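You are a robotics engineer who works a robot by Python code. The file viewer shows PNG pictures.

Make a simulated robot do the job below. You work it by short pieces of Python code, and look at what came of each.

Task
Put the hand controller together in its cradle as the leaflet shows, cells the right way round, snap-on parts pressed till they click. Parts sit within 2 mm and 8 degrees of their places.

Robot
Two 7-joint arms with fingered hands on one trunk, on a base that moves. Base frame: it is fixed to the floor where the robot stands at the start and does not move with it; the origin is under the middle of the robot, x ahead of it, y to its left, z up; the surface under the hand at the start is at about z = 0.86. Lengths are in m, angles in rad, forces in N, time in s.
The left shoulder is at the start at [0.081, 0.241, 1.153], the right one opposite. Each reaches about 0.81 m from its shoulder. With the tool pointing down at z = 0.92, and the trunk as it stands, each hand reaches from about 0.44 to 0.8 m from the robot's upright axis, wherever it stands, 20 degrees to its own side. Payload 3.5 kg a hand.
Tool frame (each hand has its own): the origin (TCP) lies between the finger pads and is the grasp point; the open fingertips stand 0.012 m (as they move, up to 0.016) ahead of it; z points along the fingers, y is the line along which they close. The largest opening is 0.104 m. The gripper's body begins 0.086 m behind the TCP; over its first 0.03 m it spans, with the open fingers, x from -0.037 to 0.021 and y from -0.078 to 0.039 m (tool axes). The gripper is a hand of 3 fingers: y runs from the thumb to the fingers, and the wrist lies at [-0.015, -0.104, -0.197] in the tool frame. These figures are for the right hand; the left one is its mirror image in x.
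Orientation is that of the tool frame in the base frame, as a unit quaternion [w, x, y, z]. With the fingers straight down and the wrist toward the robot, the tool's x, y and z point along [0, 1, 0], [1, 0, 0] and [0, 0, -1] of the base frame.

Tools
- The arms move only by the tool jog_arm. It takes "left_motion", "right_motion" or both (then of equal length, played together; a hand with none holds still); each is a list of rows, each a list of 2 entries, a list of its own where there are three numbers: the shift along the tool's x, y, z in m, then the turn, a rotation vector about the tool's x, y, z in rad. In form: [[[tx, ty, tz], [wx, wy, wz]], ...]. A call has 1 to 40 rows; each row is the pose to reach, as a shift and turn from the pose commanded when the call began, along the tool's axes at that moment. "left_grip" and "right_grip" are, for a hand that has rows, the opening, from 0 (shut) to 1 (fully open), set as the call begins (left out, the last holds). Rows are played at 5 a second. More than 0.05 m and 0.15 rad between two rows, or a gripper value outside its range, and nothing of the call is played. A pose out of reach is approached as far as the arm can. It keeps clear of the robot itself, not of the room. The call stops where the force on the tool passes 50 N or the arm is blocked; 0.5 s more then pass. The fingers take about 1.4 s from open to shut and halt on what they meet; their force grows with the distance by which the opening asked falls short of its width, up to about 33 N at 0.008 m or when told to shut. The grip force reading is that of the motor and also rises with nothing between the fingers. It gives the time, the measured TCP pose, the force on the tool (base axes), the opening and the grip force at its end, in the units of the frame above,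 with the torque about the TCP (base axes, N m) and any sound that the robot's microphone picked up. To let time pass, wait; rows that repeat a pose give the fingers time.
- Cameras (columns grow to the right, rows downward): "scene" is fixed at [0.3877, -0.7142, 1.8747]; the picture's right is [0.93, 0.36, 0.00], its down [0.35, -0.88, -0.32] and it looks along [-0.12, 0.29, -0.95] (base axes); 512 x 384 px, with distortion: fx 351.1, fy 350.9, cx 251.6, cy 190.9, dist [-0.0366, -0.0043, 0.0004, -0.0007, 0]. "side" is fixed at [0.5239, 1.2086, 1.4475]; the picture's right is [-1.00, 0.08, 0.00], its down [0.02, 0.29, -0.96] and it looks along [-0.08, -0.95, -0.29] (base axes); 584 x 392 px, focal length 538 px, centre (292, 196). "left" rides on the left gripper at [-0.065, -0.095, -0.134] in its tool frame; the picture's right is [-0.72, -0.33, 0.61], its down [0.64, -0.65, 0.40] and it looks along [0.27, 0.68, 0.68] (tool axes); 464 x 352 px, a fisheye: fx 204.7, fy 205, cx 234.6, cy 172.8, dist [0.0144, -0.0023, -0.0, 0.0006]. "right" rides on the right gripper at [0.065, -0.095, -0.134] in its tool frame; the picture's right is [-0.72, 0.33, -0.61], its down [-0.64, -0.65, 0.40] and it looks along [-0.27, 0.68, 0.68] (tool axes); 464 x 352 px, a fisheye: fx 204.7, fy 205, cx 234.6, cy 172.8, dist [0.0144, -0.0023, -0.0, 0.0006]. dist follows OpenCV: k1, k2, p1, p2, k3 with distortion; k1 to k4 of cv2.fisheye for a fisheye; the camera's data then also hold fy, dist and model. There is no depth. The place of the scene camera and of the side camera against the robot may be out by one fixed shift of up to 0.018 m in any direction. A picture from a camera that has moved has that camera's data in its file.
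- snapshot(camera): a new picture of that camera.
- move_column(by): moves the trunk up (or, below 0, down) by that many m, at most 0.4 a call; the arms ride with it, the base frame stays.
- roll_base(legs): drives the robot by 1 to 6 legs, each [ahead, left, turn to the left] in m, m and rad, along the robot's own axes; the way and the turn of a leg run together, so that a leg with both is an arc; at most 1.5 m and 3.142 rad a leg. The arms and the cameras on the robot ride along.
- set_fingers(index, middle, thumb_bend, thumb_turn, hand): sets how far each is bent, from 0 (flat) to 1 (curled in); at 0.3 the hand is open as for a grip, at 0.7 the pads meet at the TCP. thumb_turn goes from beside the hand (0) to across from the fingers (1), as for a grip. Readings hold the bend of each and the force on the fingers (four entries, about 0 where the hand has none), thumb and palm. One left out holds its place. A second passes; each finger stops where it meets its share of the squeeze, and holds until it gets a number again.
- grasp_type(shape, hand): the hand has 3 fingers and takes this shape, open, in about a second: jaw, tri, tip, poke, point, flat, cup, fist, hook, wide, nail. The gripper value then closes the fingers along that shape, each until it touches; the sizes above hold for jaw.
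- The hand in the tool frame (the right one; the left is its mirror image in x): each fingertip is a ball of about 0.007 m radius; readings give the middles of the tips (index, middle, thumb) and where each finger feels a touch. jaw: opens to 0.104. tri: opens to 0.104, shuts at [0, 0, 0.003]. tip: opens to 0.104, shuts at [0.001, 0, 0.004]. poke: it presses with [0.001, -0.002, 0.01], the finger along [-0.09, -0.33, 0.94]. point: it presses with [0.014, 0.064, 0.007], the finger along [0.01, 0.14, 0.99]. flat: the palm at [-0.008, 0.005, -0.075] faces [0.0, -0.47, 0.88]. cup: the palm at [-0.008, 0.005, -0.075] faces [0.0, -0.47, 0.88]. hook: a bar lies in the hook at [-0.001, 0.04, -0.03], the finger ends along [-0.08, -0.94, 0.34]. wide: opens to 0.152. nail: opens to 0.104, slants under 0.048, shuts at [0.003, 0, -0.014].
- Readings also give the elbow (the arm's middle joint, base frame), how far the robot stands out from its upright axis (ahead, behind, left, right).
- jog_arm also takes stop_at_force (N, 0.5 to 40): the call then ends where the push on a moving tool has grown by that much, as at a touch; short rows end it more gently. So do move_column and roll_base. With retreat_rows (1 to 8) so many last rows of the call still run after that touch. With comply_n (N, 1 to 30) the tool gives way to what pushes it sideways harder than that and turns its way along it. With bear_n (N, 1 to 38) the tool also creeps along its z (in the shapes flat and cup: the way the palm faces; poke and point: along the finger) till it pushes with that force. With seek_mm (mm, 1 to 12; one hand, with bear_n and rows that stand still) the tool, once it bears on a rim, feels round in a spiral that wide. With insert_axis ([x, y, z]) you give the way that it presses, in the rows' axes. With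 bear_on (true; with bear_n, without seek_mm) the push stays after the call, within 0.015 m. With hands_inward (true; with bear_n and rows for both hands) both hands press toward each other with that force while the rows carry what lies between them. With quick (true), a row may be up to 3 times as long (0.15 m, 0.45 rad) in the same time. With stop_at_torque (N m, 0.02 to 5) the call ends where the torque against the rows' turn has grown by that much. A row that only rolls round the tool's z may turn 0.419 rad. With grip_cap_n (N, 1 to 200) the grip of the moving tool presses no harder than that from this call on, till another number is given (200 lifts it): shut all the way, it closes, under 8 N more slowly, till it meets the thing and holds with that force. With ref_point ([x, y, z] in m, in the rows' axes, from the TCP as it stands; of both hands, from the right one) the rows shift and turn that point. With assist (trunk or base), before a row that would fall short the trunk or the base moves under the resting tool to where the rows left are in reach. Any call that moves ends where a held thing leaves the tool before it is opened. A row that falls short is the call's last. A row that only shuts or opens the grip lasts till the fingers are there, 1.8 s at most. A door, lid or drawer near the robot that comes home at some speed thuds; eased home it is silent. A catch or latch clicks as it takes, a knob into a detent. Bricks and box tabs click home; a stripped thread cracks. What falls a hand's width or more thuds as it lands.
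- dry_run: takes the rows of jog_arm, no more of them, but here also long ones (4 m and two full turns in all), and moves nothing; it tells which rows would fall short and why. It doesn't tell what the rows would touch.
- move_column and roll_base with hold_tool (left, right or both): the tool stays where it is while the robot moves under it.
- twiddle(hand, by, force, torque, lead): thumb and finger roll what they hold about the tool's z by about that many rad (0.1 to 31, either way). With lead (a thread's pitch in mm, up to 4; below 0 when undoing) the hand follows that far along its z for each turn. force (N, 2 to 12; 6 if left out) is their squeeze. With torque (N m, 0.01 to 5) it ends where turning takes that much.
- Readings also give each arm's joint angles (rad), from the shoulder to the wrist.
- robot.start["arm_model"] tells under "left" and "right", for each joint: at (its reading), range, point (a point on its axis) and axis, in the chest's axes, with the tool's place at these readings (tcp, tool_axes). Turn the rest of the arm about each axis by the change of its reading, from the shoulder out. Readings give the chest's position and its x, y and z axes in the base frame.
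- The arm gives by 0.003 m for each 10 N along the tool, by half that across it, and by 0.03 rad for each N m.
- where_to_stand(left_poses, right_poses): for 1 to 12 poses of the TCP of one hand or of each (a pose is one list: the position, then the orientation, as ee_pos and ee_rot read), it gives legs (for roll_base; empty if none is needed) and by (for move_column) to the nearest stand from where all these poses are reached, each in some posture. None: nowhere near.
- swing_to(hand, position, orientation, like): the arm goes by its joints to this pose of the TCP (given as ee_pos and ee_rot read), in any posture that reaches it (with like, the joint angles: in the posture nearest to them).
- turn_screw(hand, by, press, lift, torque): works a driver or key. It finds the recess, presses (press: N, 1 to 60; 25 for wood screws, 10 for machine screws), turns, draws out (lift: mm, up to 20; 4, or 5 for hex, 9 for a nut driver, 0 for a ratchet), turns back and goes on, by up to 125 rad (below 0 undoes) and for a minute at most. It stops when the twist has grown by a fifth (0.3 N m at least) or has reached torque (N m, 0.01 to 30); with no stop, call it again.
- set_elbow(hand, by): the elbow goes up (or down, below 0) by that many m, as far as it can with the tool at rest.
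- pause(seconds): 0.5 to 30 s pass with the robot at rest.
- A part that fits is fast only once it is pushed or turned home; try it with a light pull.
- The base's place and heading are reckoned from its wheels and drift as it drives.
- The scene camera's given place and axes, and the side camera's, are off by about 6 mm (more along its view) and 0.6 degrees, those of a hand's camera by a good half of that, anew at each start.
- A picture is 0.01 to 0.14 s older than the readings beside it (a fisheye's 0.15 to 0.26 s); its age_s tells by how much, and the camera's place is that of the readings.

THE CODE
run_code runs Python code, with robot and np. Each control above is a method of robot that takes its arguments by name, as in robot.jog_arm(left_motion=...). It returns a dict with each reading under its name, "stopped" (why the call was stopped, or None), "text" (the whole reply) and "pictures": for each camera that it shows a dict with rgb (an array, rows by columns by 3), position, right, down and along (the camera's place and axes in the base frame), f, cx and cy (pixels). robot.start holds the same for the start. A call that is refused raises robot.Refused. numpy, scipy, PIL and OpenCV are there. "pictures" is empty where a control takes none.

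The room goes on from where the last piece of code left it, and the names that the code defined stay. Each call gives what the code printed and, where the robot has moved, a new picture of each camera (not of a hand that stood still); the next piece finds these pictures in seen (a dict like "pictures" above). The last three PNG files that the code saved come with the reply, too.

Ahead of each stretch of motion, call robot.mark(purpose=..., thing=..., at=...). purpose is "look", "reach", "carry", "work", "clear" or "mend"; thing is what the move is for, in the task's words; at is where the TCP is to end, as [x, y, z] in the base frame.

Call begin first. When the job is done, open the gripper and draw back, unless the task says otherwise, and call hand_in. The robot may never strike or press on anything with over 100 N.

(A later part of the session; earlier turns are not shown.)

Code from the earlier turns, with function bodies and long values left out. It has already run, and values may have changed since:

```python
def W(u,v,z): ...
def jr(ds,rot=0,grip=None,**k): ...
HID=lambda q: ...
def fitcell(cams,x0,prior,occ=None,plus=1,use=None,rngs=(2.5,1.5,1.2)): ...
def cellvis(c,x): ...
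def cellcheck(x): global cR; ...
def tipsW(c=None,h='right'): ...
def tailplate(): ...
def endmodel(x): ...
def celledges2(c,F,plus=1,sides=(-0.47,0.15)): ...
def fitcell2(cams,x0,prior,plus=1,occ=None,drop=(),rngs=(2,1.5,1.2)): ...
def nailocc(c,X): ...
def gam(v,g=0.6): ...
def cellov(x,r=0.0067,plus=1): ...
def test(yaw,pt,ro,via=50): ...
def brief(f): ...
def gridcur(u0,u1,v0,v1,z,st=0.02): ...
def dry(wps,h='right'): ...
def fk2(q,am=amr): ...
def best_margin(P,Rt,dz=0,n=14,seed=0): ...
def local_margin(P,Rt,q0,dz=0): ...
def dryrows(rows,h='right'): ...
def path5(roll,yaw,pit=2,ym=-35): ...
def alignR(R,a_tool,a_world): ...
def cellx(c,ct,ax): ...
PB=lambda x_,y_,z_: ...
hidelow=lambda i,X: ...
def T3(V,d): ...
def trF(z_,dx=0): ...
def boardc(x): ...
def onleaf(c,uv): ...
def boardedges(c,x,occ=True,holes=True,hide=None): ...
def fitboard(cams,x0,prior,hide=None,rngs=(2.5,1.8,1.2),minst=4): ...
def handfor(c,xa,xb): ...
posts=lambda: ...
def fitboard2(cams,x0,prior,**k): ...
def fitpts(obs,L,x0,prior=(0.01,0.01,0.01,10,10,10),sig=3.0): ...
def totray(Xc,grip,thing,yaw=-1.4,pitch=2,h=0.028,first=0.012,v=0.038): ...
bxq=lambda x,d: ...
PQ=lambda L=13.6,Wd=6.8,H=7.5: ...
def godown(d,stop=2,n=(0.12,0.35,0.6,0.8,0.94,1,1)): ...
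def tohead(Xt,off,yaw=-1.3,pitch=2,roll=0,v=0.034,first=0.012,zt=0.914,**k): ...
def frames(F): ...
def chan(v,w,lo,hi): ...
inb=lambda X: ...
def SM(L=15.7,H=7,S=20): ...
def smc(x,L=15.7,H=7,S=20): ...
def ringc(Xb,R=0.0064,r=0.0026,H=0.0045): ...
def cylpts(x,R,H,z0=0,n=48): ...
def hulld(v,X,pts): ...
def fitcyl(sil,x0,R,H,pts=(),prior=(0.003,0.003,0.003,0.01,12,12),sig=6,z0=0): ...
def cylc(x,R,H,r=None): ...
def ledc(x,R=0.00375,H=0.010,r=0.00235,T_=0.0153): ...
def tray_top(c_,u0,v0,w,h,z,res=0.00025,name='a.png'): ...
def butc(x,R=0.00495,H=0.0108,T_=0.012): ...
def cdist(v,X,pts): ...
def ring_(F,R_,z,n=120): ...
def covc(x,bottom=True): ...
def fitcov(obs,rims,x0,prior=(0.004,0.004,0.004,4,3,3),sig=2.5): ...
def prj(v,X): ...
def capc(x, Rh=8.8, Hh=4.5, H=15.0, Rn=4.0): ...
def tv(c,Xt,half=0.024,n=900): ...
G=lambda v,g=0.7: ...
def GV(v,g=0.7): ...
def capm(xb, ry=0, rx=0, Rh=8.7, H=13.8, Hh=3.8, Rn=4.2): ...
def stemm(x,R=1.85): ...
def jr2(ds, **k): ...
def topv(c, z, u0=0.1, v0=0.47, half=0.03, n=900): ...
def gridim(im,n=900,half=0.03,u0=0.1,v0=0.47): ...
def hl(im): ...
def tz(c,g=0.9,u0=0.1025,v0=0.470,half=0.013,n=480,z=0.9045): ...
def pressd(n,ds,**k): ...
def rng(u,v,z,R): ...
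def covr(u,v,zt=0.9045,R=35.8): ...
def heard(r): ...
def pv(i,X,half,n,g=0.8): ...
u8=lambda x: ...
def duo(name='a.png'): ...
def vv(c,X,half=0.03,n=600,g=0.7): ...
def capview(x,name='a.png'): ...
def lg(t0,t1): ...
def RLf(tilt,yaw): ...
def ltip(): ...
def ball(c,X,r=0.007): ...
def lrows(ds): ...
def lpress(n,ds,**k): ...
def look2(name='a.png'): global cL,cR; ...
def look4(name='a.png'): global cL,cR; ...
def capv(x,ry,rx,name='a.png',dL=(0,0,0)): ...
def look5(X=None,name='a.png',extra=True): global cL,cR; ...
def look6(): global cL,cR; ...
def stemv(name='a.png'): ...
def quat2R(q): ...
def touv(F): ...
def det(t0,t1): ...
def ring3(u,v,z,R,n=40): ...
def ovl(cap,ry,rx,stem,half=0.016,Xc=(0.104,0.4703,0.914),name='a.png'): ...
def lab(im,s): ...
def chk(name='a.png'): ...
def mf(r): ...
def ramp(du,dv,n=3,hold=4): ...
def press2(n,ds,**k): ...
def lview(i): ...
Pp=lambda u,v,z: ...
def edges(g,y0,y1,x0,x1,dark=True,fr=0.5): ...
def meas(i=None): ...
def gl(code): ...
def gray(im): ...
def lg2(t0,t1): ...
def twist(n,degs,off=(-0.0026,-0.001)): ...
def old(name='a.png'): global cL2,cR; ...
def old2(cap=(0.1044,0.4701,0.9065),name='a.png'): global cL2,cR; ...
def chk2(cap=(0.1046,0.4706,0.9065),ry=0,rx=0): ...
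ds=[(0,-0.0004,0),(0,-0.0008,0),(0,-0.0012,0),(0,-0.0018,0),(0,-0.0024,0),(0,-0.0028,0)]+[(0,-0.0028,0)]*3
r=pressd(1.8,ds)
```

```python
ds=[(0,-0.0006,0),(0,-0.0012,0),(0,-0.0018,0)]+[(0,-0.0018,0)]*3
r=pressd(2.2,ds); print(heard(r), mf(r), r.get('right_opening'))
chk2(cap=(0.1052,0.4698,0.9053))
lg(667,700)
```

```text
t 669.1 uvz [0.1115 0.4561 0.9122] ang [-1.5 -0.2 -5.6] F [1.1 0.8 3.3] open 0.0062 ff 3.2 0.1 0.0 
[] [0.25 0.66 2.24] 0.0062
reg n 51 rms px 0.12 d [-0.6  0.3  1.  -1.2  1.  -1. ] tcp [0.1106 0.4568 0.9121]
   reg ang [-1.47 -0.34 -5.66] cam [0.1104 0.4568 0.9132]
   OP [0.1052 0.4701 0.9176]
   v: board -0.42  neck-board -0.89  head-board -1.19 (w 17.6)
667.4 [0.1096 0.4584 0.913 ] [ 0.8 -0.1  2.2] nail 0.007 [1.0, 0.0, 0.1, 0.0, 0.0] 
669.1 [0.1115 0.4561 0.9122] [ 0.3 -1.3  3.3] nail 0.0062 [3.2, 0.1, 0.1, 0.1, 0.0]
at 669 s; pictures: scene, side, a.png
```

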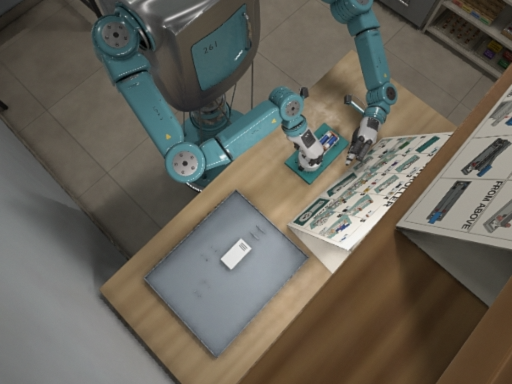

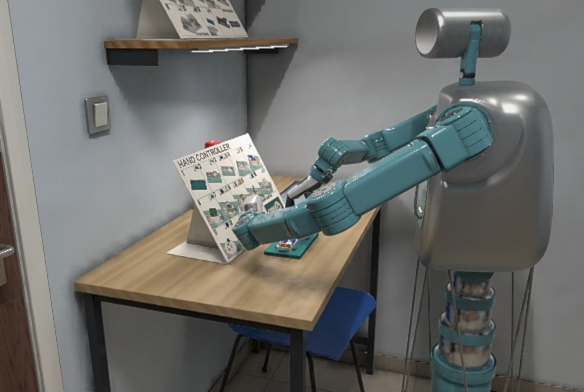

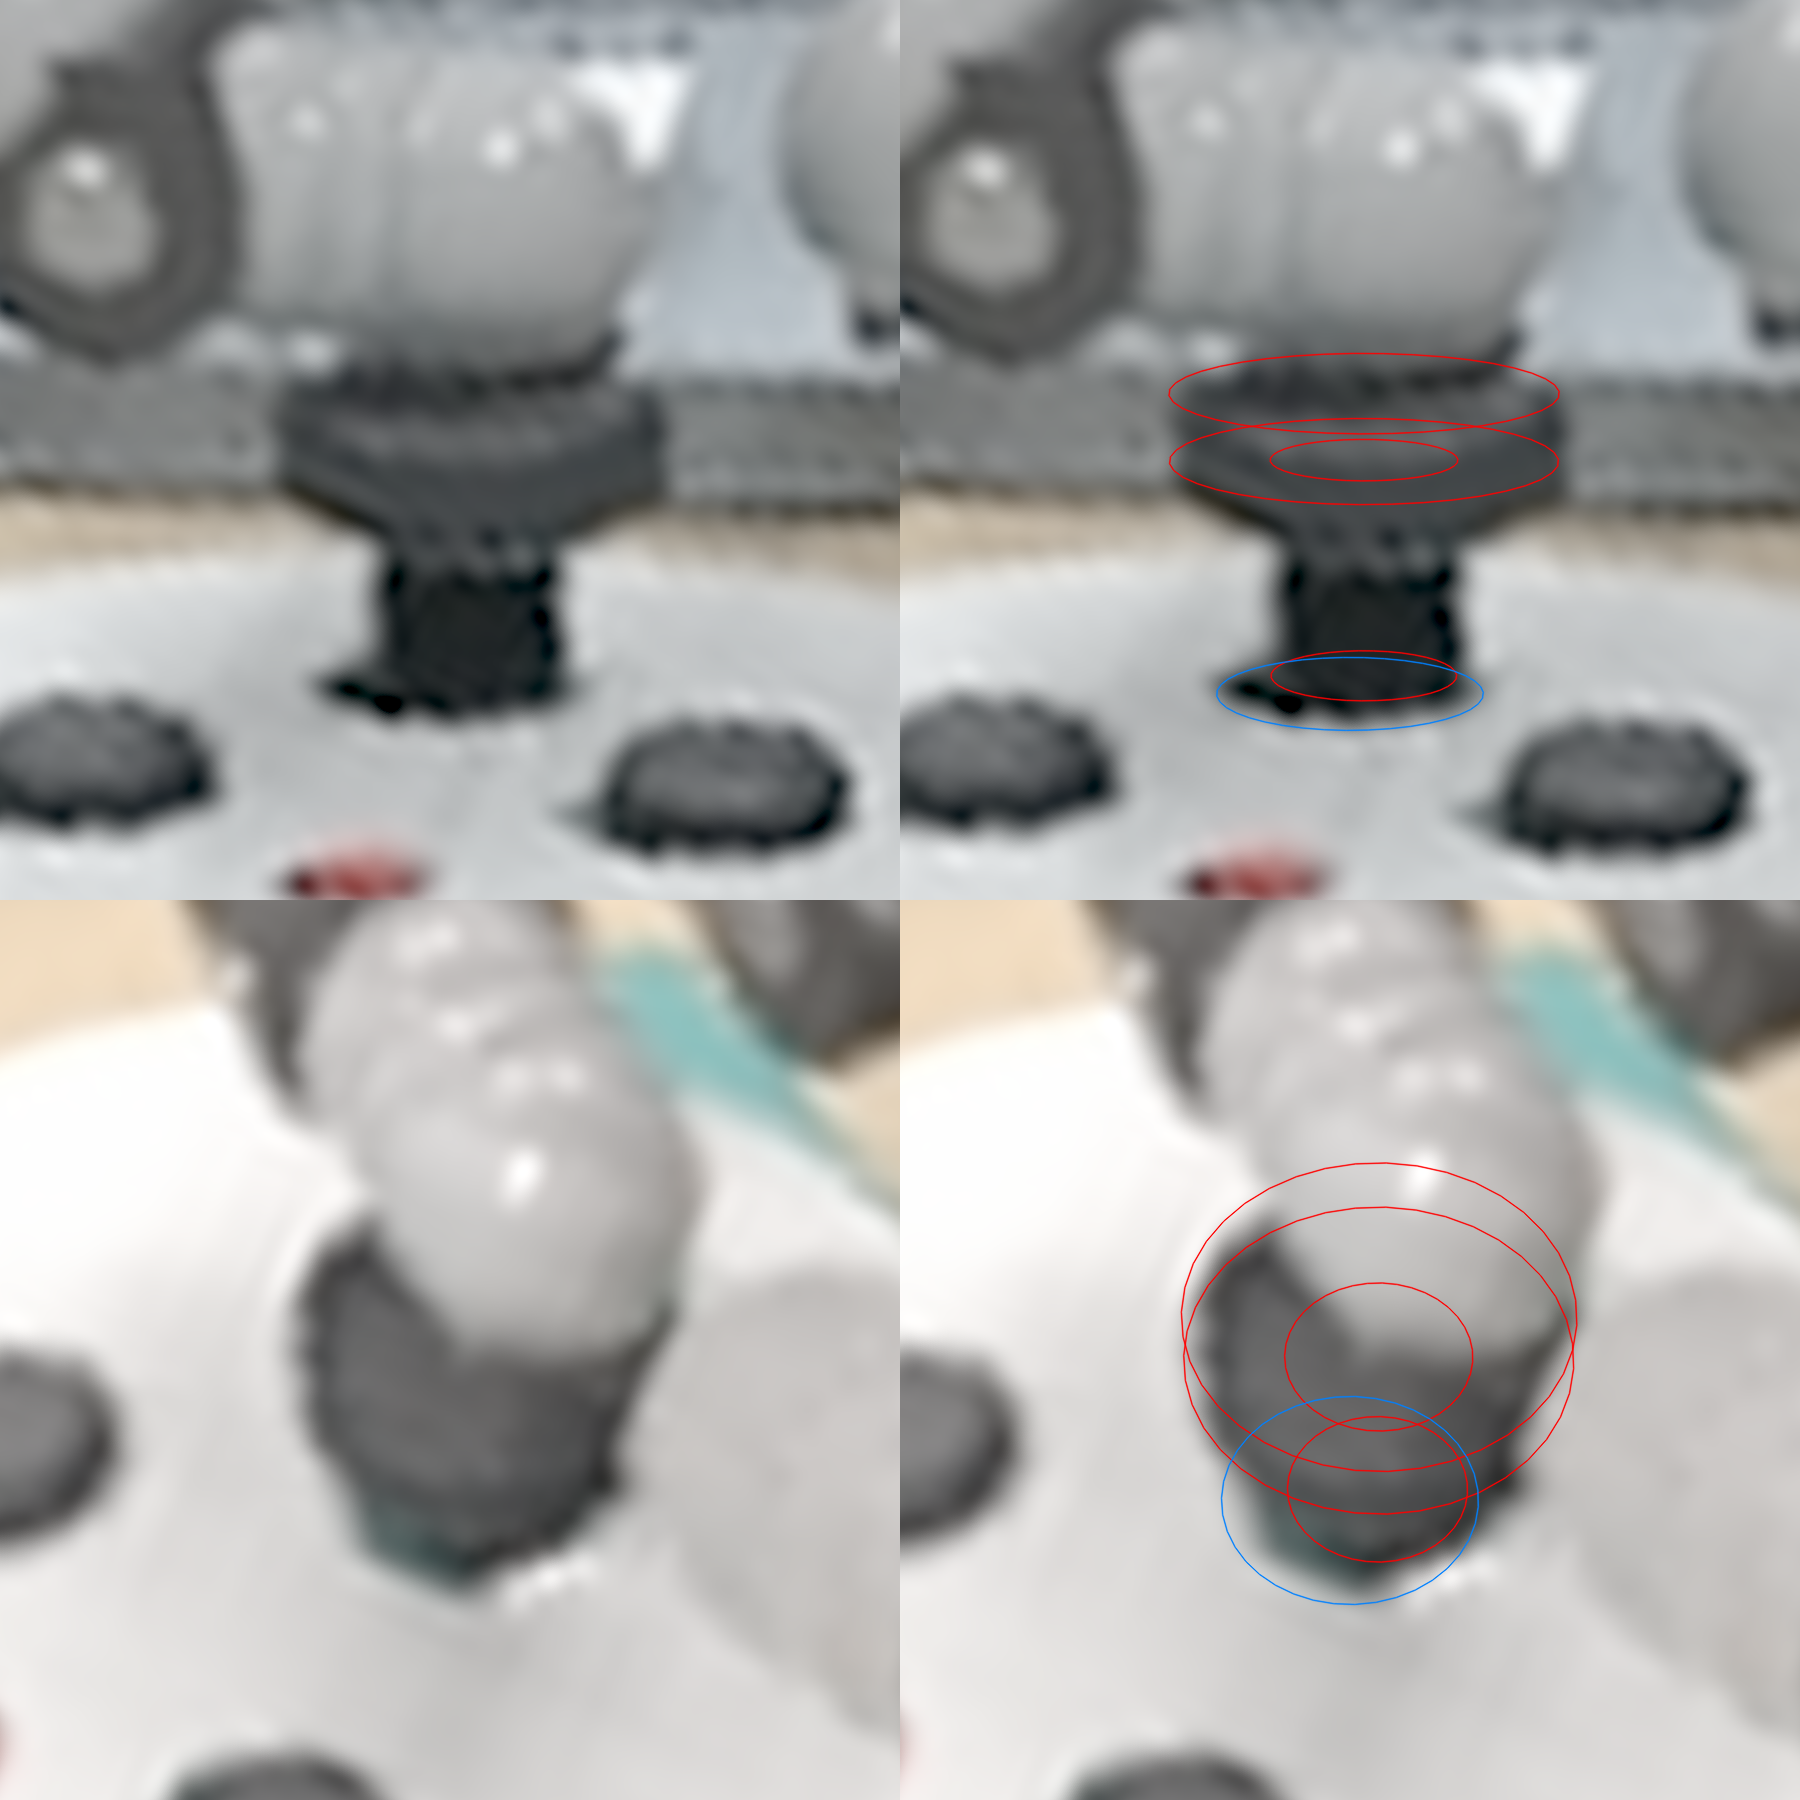

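```python
ds=[(0,0.0003,0),(0,0.0005,0)]+[(0,0.0005,0)]*4
r=pressd(6,ds); print(heard(r), mf(r), r.get('right_opening'))
chk2(cap=(0.1052,0.4698,0.9053))
lg(669,700)
```

```text
t 670.6 uvz [0.11   0.4577 0.9123] ang [-1.6 -0.4 -5.4] F [-0.2  0.1  6.8] open 0.0061 ff 6.2 0.0 0.0 
[] [0.02 0.34 5.67] 0.0061
reg n 50 rms px 0.11 d [ 0.2  0.8  0.1 -1.5 -0.2  0.5] tcp [0.1107 0.4578 0.9112]
   reg ang [-1.48 -0.44 -5.37] cam [0.1099 0.4585 0.9115]
   OP [0.1052 0.471  0.9168]
   v: board -0.38  neck-board -0.80  head-board -0.99 (w 17.5)
669.1 [0.1115 0.4561 0.9122] [ 0.3 -1.3  3.3] nail 0.0062 [3.2, 0.1, 0.1, 0.1, 0.0] 
670.6 [0.11   0.4577 0.9123] [0.2 0.1 6.8] nail 0.0061 [6.2, 0.0, 0.0, 0.0, 0.0]
at 671 s; pictures: scene, side, a.png
```

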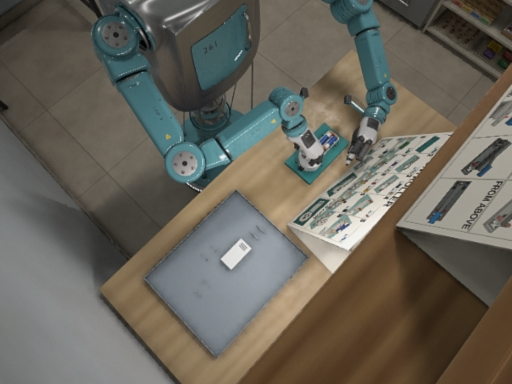

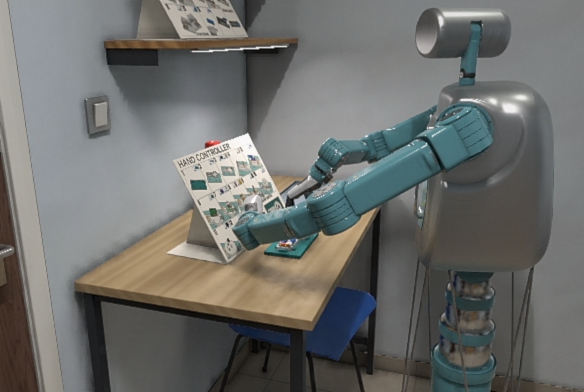

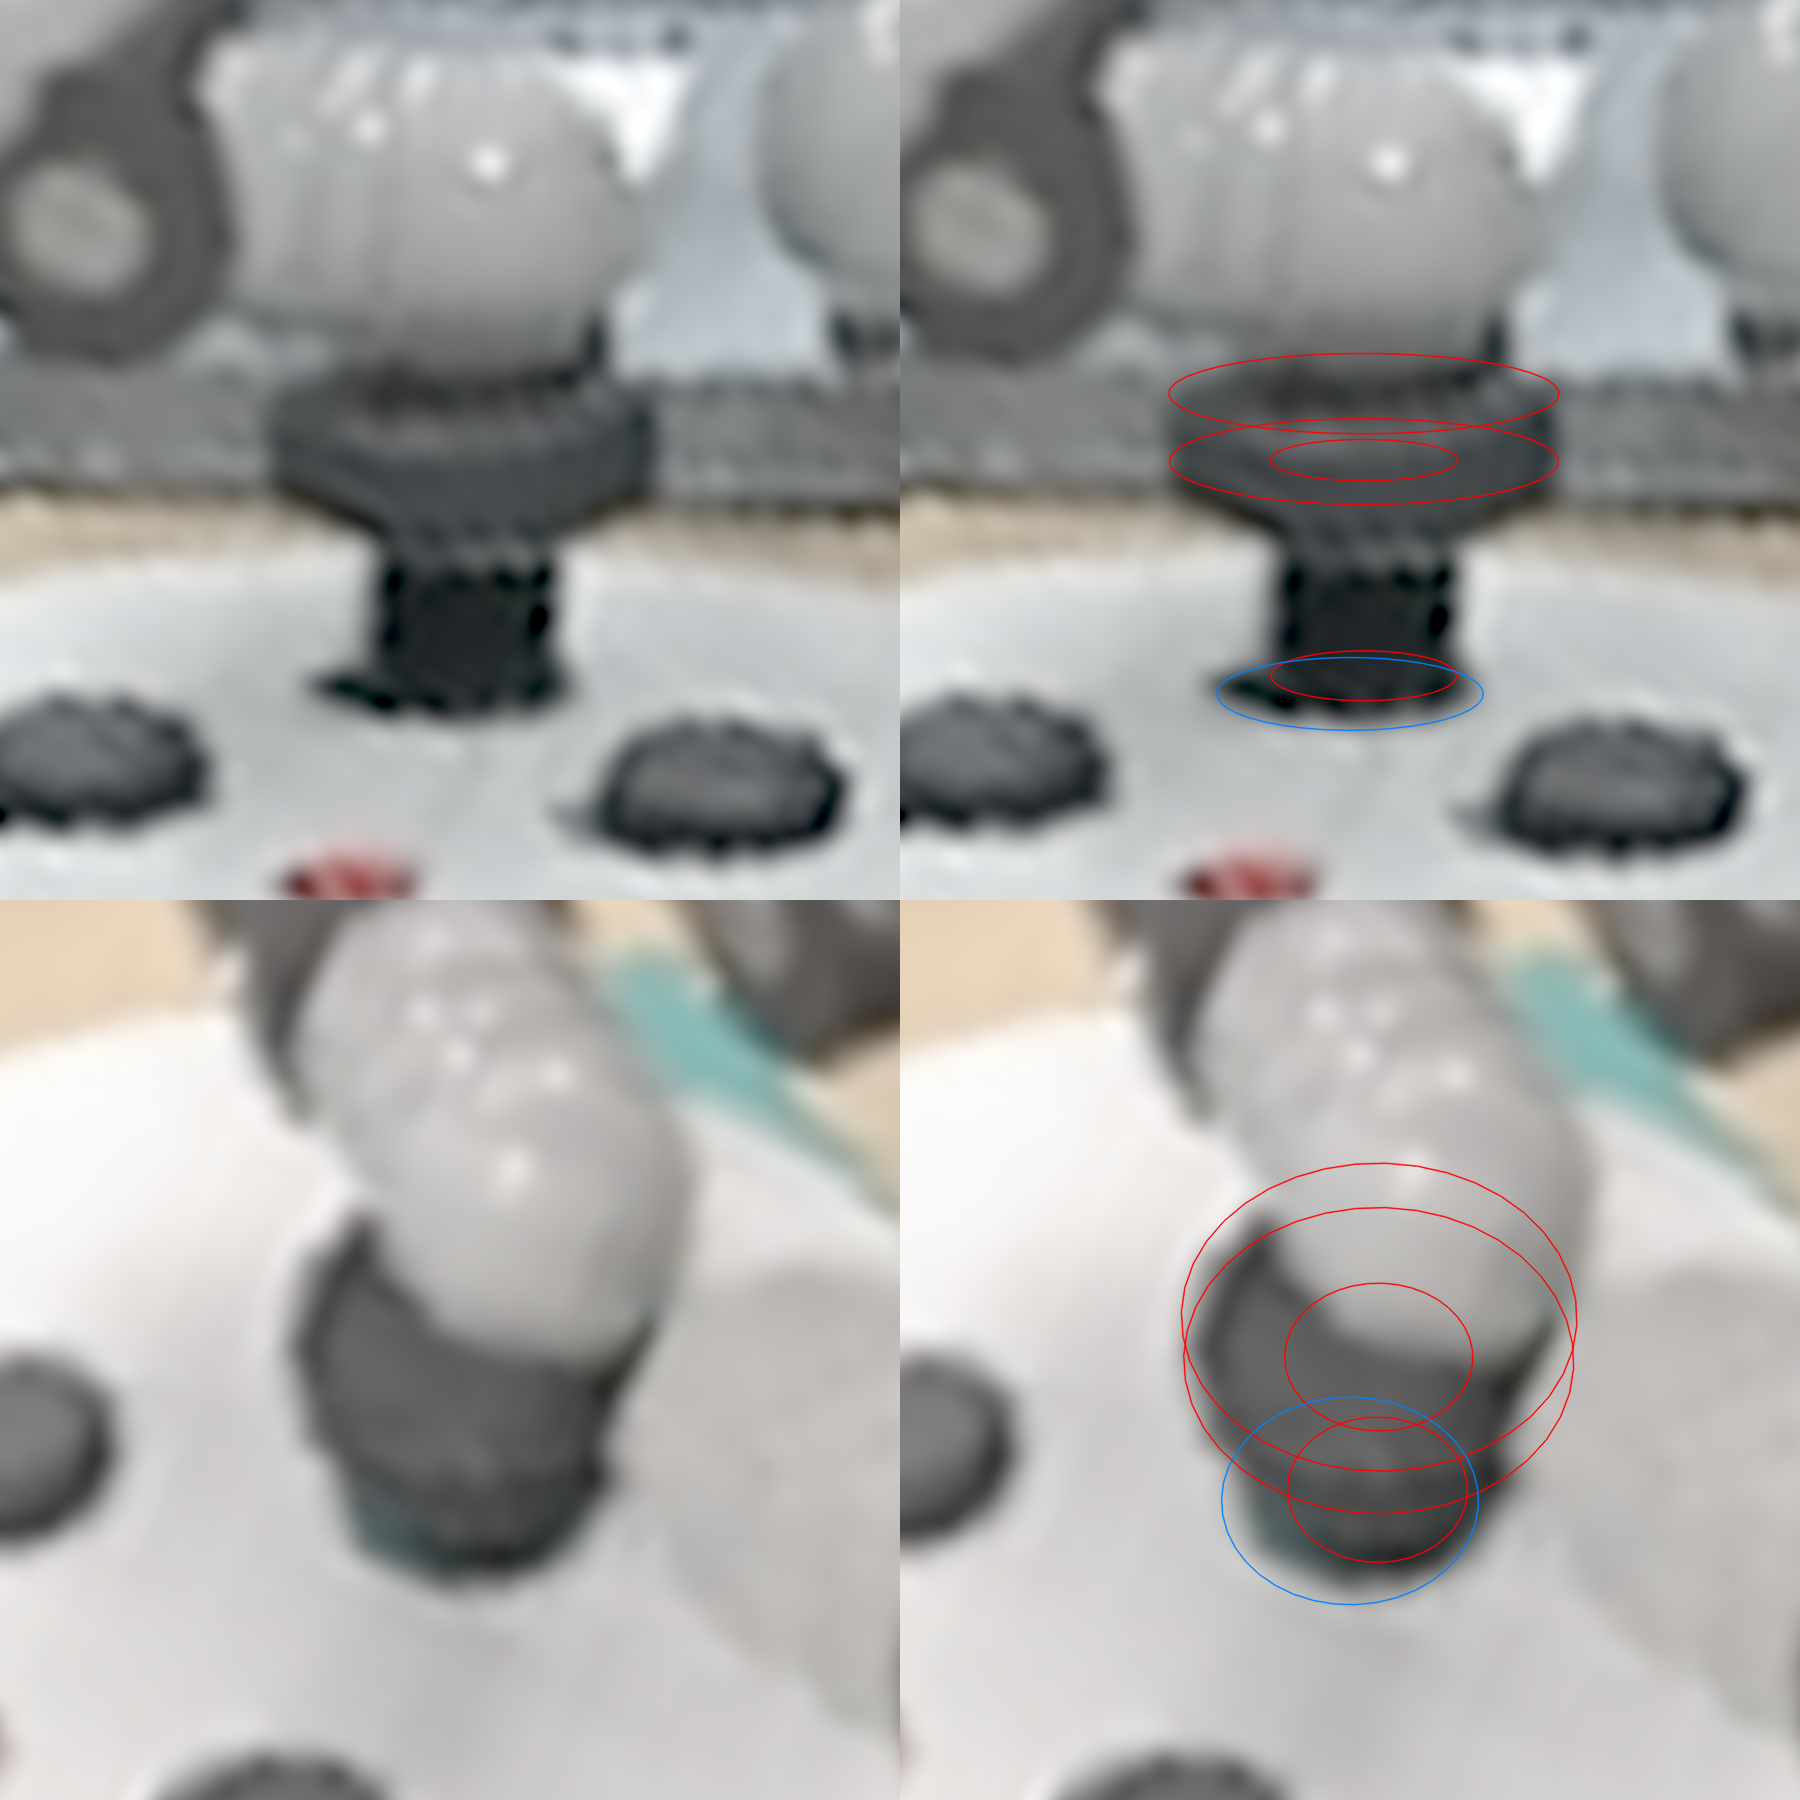

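```python
ds=[(0,0.0001,0)]*5
r=pressd(8.2,ds); print(heard(r), mf(r), r.get('right_opening'))
chk2(cap=(0.1058,0.4698,0.9053))
lg(670,700)
```

```text
t 671.8 uvz [0.1097 0.4576 0.9124] ang [-1.6 -0.4 -5.2] F [ 0.2 -1.6  8.5] open 0.0062 ff 8.6 0.1 0.1 
   | heard: snap
['heard: snap'] [0.58 0.06 8.53] 0.0062
reg n 51 rms px 0.12 d [-0.3  0.7  0.4 -1.5 -0.8  0.3] tcp [0.1104 0.4578 0.9112]
   reg ang [-1.46 -0.51 -5.23] cam [0.11   0.4585 0.912 ]
   OP [0.105  0.471  0.9168]
   v: board -0.10  neck-board -0.97  head-board -0.90 (w 18.4)
670.6 [0.11   0.4577 0.9123] [0.2 0.1 6.8] nail 0.0061 [6.2, 0.0, 0.0, 0.0, 0.0] 
671.8 [0.1097 0.4576 0.9124] [-1.6  0.4  8.5] nail 0.0062 [8.6, 0.1, 0.0, 0.0, 0.1] heard: snap
at 672 s; pictures: scene, side, a.png
```

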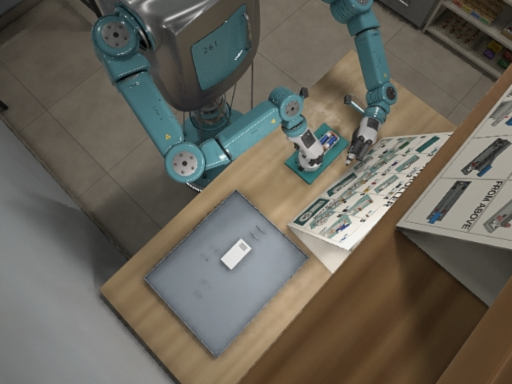

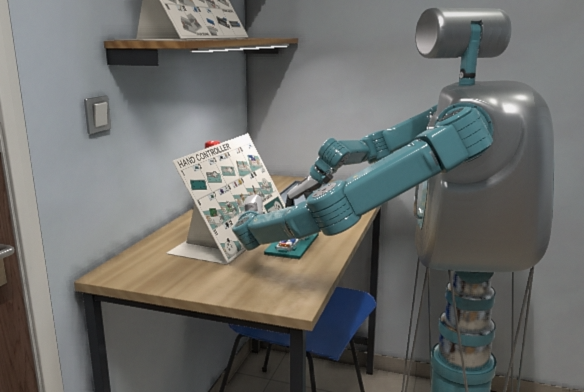

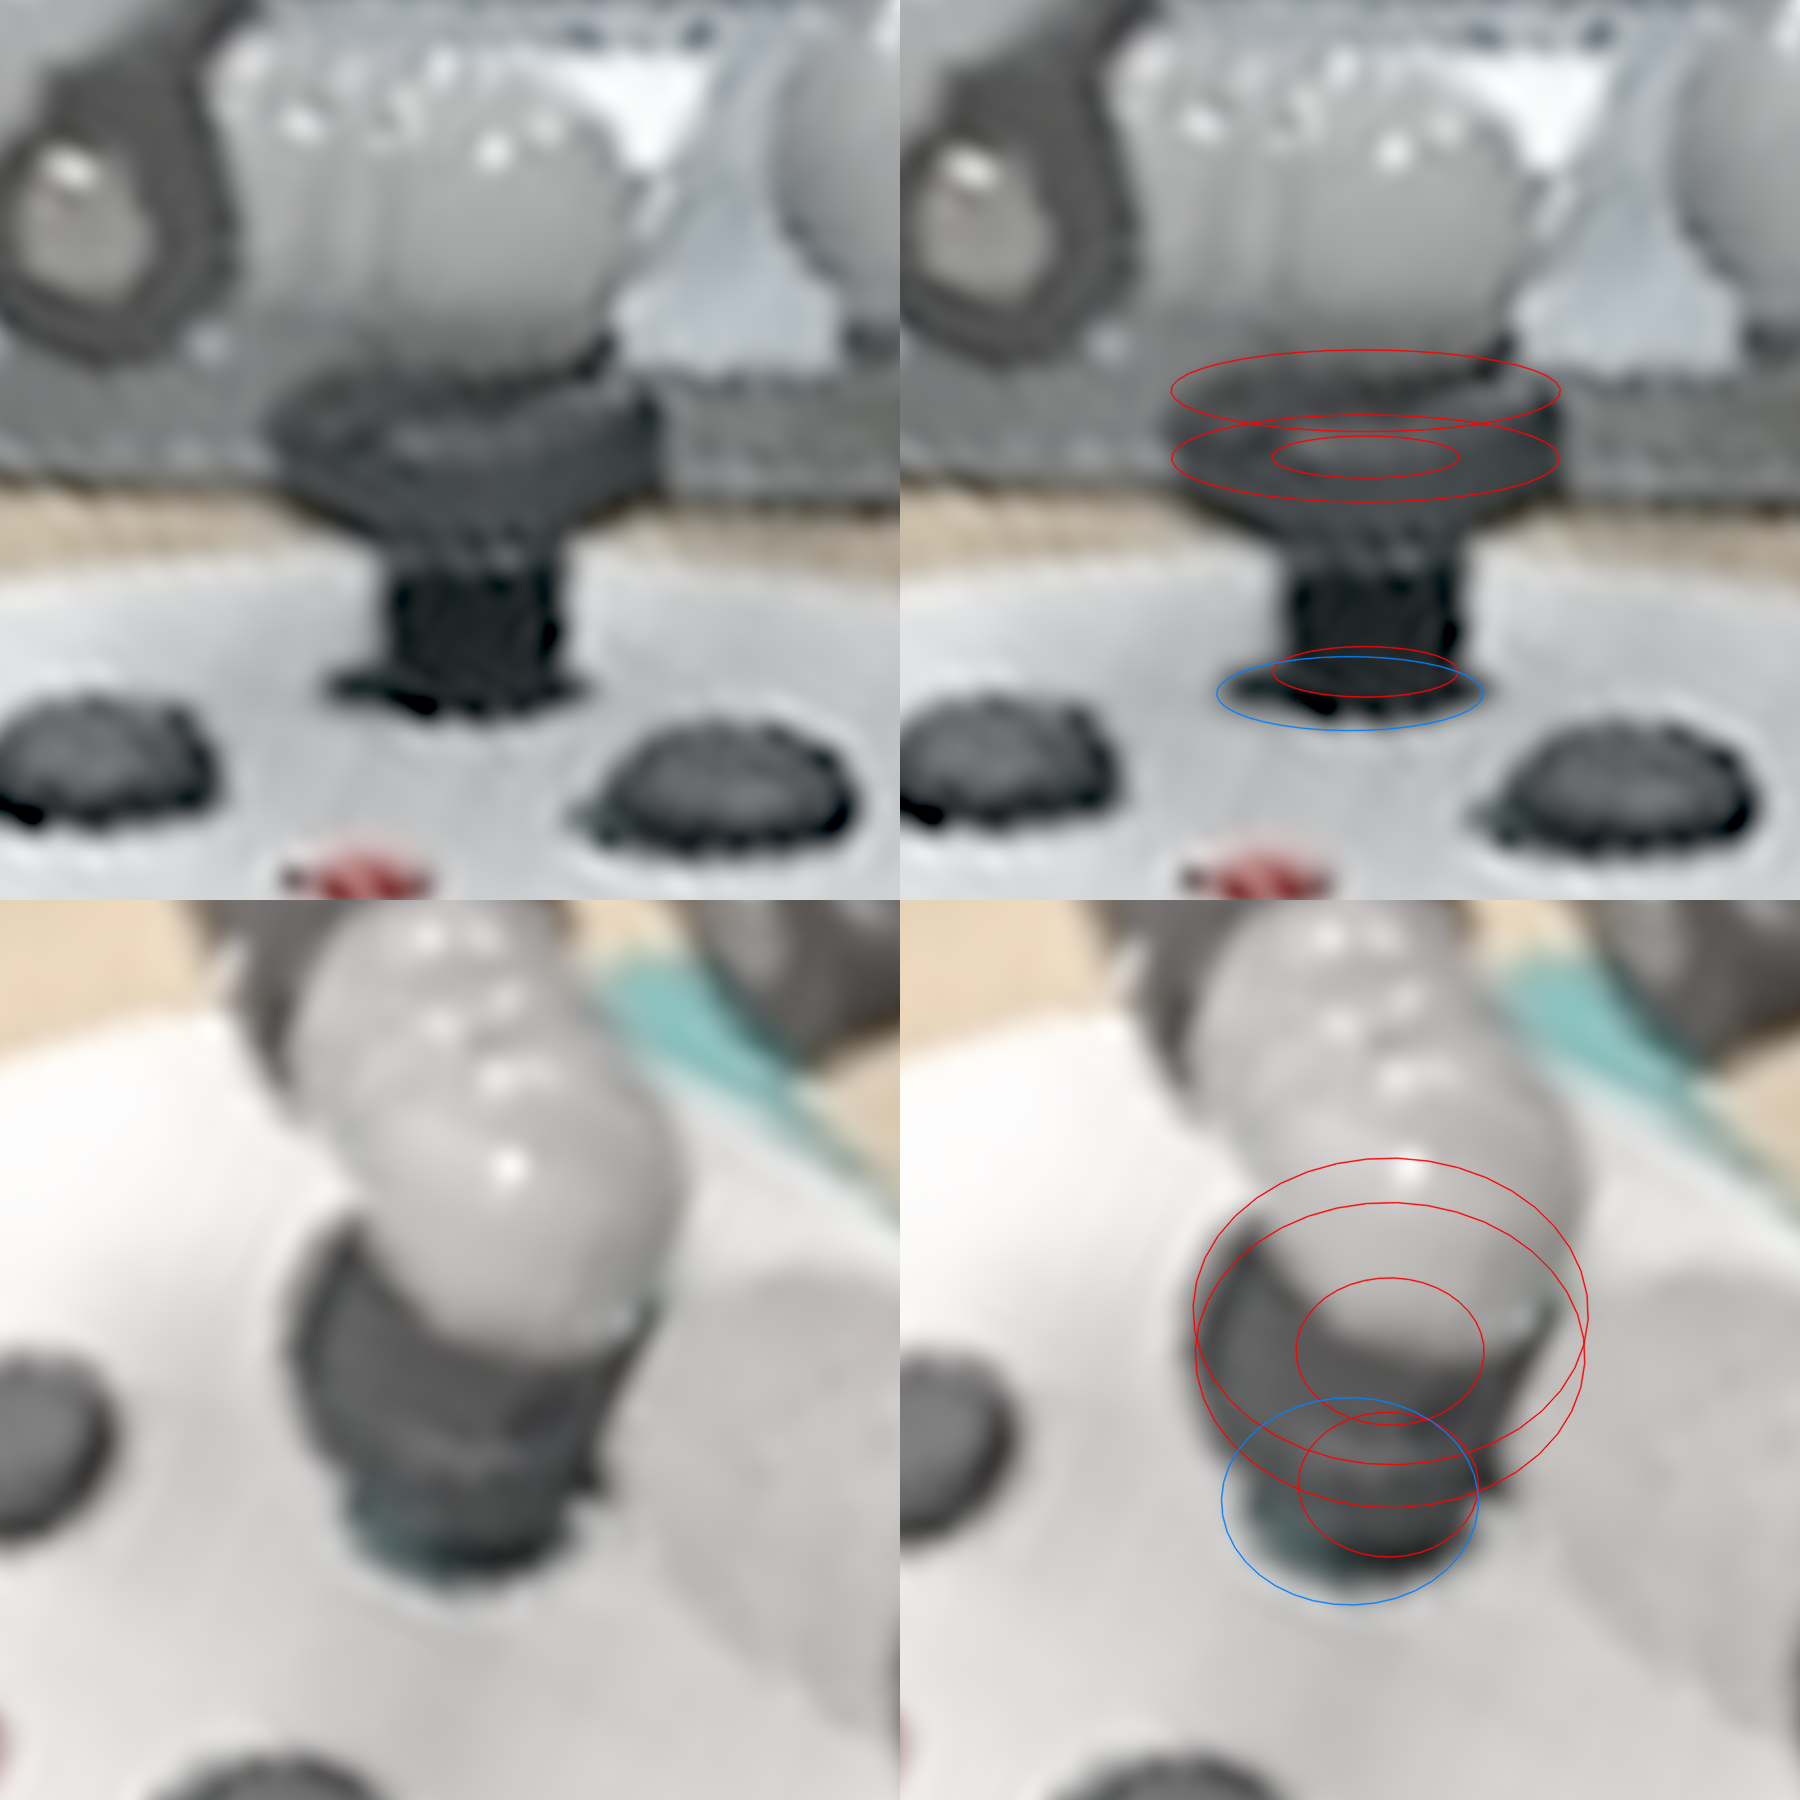

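```python
r=pressd(6.2,[(0,0,0)]*4); print(heard(r), mf(r), r.get('right_opening'))
lg(671,700)
```

```text
t 672.8 uvz [0.1096 0.4575 0.9131] ang [-1.5 -0.3 -5.3] F [ 0.4 -0.5  6.5] open 0.0058 ff 6.4 0.0 0.0 
[] [ 0.05 -0.24  7.48] 0.0058
671.8 [0.1097 0.4576 0.9124] [-1.6  0.4  8.5] nail 0.0062 [8.6, 0.1, 0.0, 0.0, 0.1] heard: snap
672.8 [0.1096 0.4575 0.9131] [-0.6 -0.2  6.5] nail 0.0058 [6.4, 0.0, 0.0, 0.0, 0.0]
at 673 s; pictures: scene, side
```

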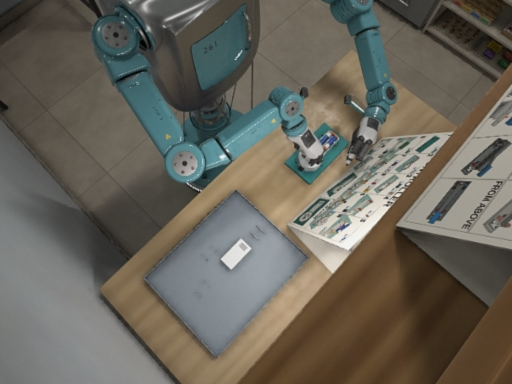

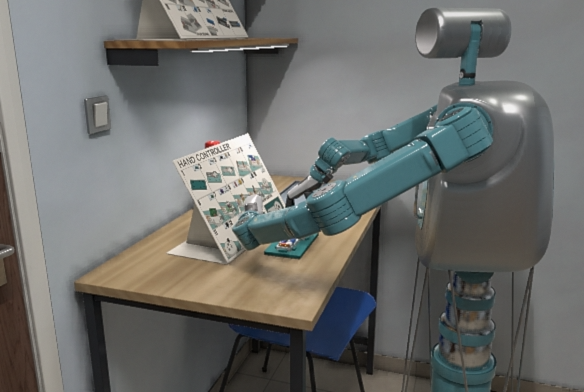

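```python
r=pressd(4.0,[(0,-0.0001,0),(0,-0.0002,0)]+[(0,-0.0002,0)]*3); print(heard(r), mf(r), r.get('right_opening'))
lg(672,700)
```

```text
t 674.2 uvz [0.1098 0.4566 0.9137] ang [-1.5 -0.2 -5.6] F [ 0.9 -1.4  2.9] open 0.0061 ff 3.0 0.0 0.0 
[] [ 0.28 -0.75  4.26] 0.0061
672.8 [0.1096 0.4575 0.9131] [-0.6 -0.2  6.5] nail 0.0058 [6.4, 0.0, 0.0, 0.0, 0.0] 
674.2 [0.1098 0.4566 0.9137] [-1.6 -0.3  2.9] nail 0.0061 [3.0, 0.0, 0.0, 0.1, 0.0]
at 674 s; pictures: scene, side
```

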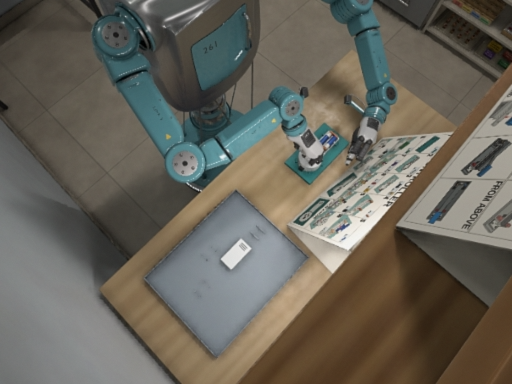

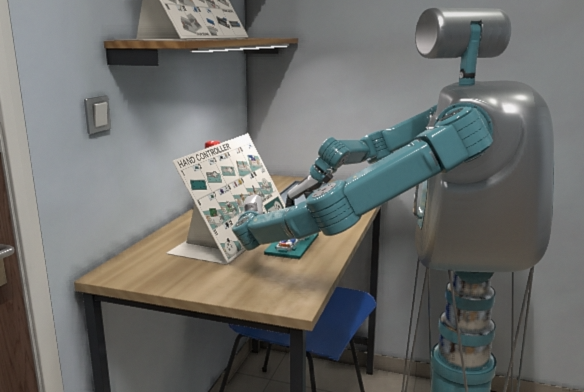

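```python
r=pressd(1.2,[(0,-0.0003,0),(0,-0.0006,0),(0,-0.0007,0)]+[(0,-0.0007,0)]*2); print(heard(r), mf(r), r.get('right_opening'))
lg(674,700)
```

```text
t 675.6 uvz [0.1114 0.4563 0.9137] ang [-1.5 -0.2 -5.6] F [0.7 0.9 2. ] open 0.007 ff 1.8 0.0 0.0 
[] [-0.3   0.31  1.57] 0.007
674.2 [0.1098 0.4566 0.9137] [-1.6 -0.3  2.9] nail 0.0061 [3.0, 0.0, 0.0, 0.1, 0.0] 
675.6 [0.1114 0.4563 0.9137] [ 0.6 -1.   2. ] nail 0.007 [1.8, 0.0, 0.0, 0.1, 0.0]
at 676 s; pictures: scene, side
```

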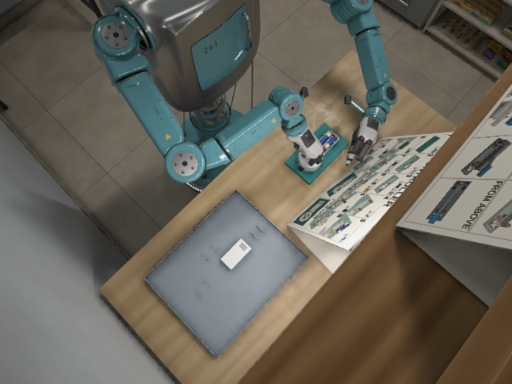

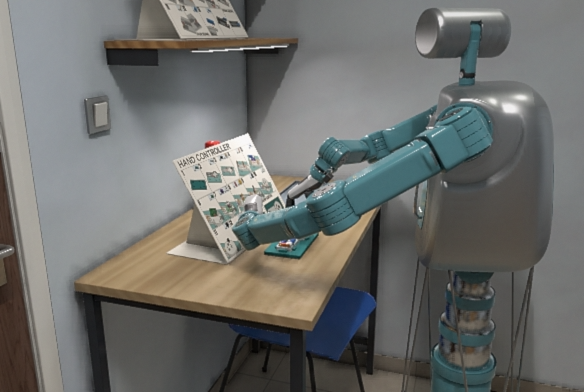

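```python
robot.mark(purpose="clear", thing="stick cap", at=[float(x) for x in W(0.111,0.456,0.930)])
r=jr([(0,-0.0001,0.0005),(0,-0.0002,0.0011),(0,-0.0002,0.002),(0,-0.0002,0.004),(0,-0.0002,0.009),(0,-0.0002,0.016)]); print(heard(r))
chk2(cap=(0.1052,0.4698,0.9053))
lg(675,700)
```

```text
t 677.2 uvz [0.1102 0.454  0.9302] ang [-1.5 -0.1 -5.6] F [-0.7  1.2  0.5] open 0.0071 ff 0.0 0.1 0.2 
[]
reg n 49 rms px 0.18 d [-1.3  0.7  0.1 -1.1 -0.4  0.9] tcp [0.1105 0.4548 0.9284]
   reg ang [-1.45 -0.29 -5.76] cam [0.111  0.4558 0.9296]
   OP [0.1051 0.468  0.9339]
   v: board -0.39  neck-board -0.52  head-board -0.85 (w 16.3)
675.6 [0.1114 0.4563 0.9137] [ 0.6 -1.   2. ] nail 0.007 [1.8, 0.0, 0.0, 0.1, 0.0] 
677.2 [0.1102 0.454  0.9302] [1.4 0.2 0.5] nail 0.0071 [0.0, 0.1, 0.0, 0.1, 0.2]
at 677 s; pictures: scene, right, side, a.png
```

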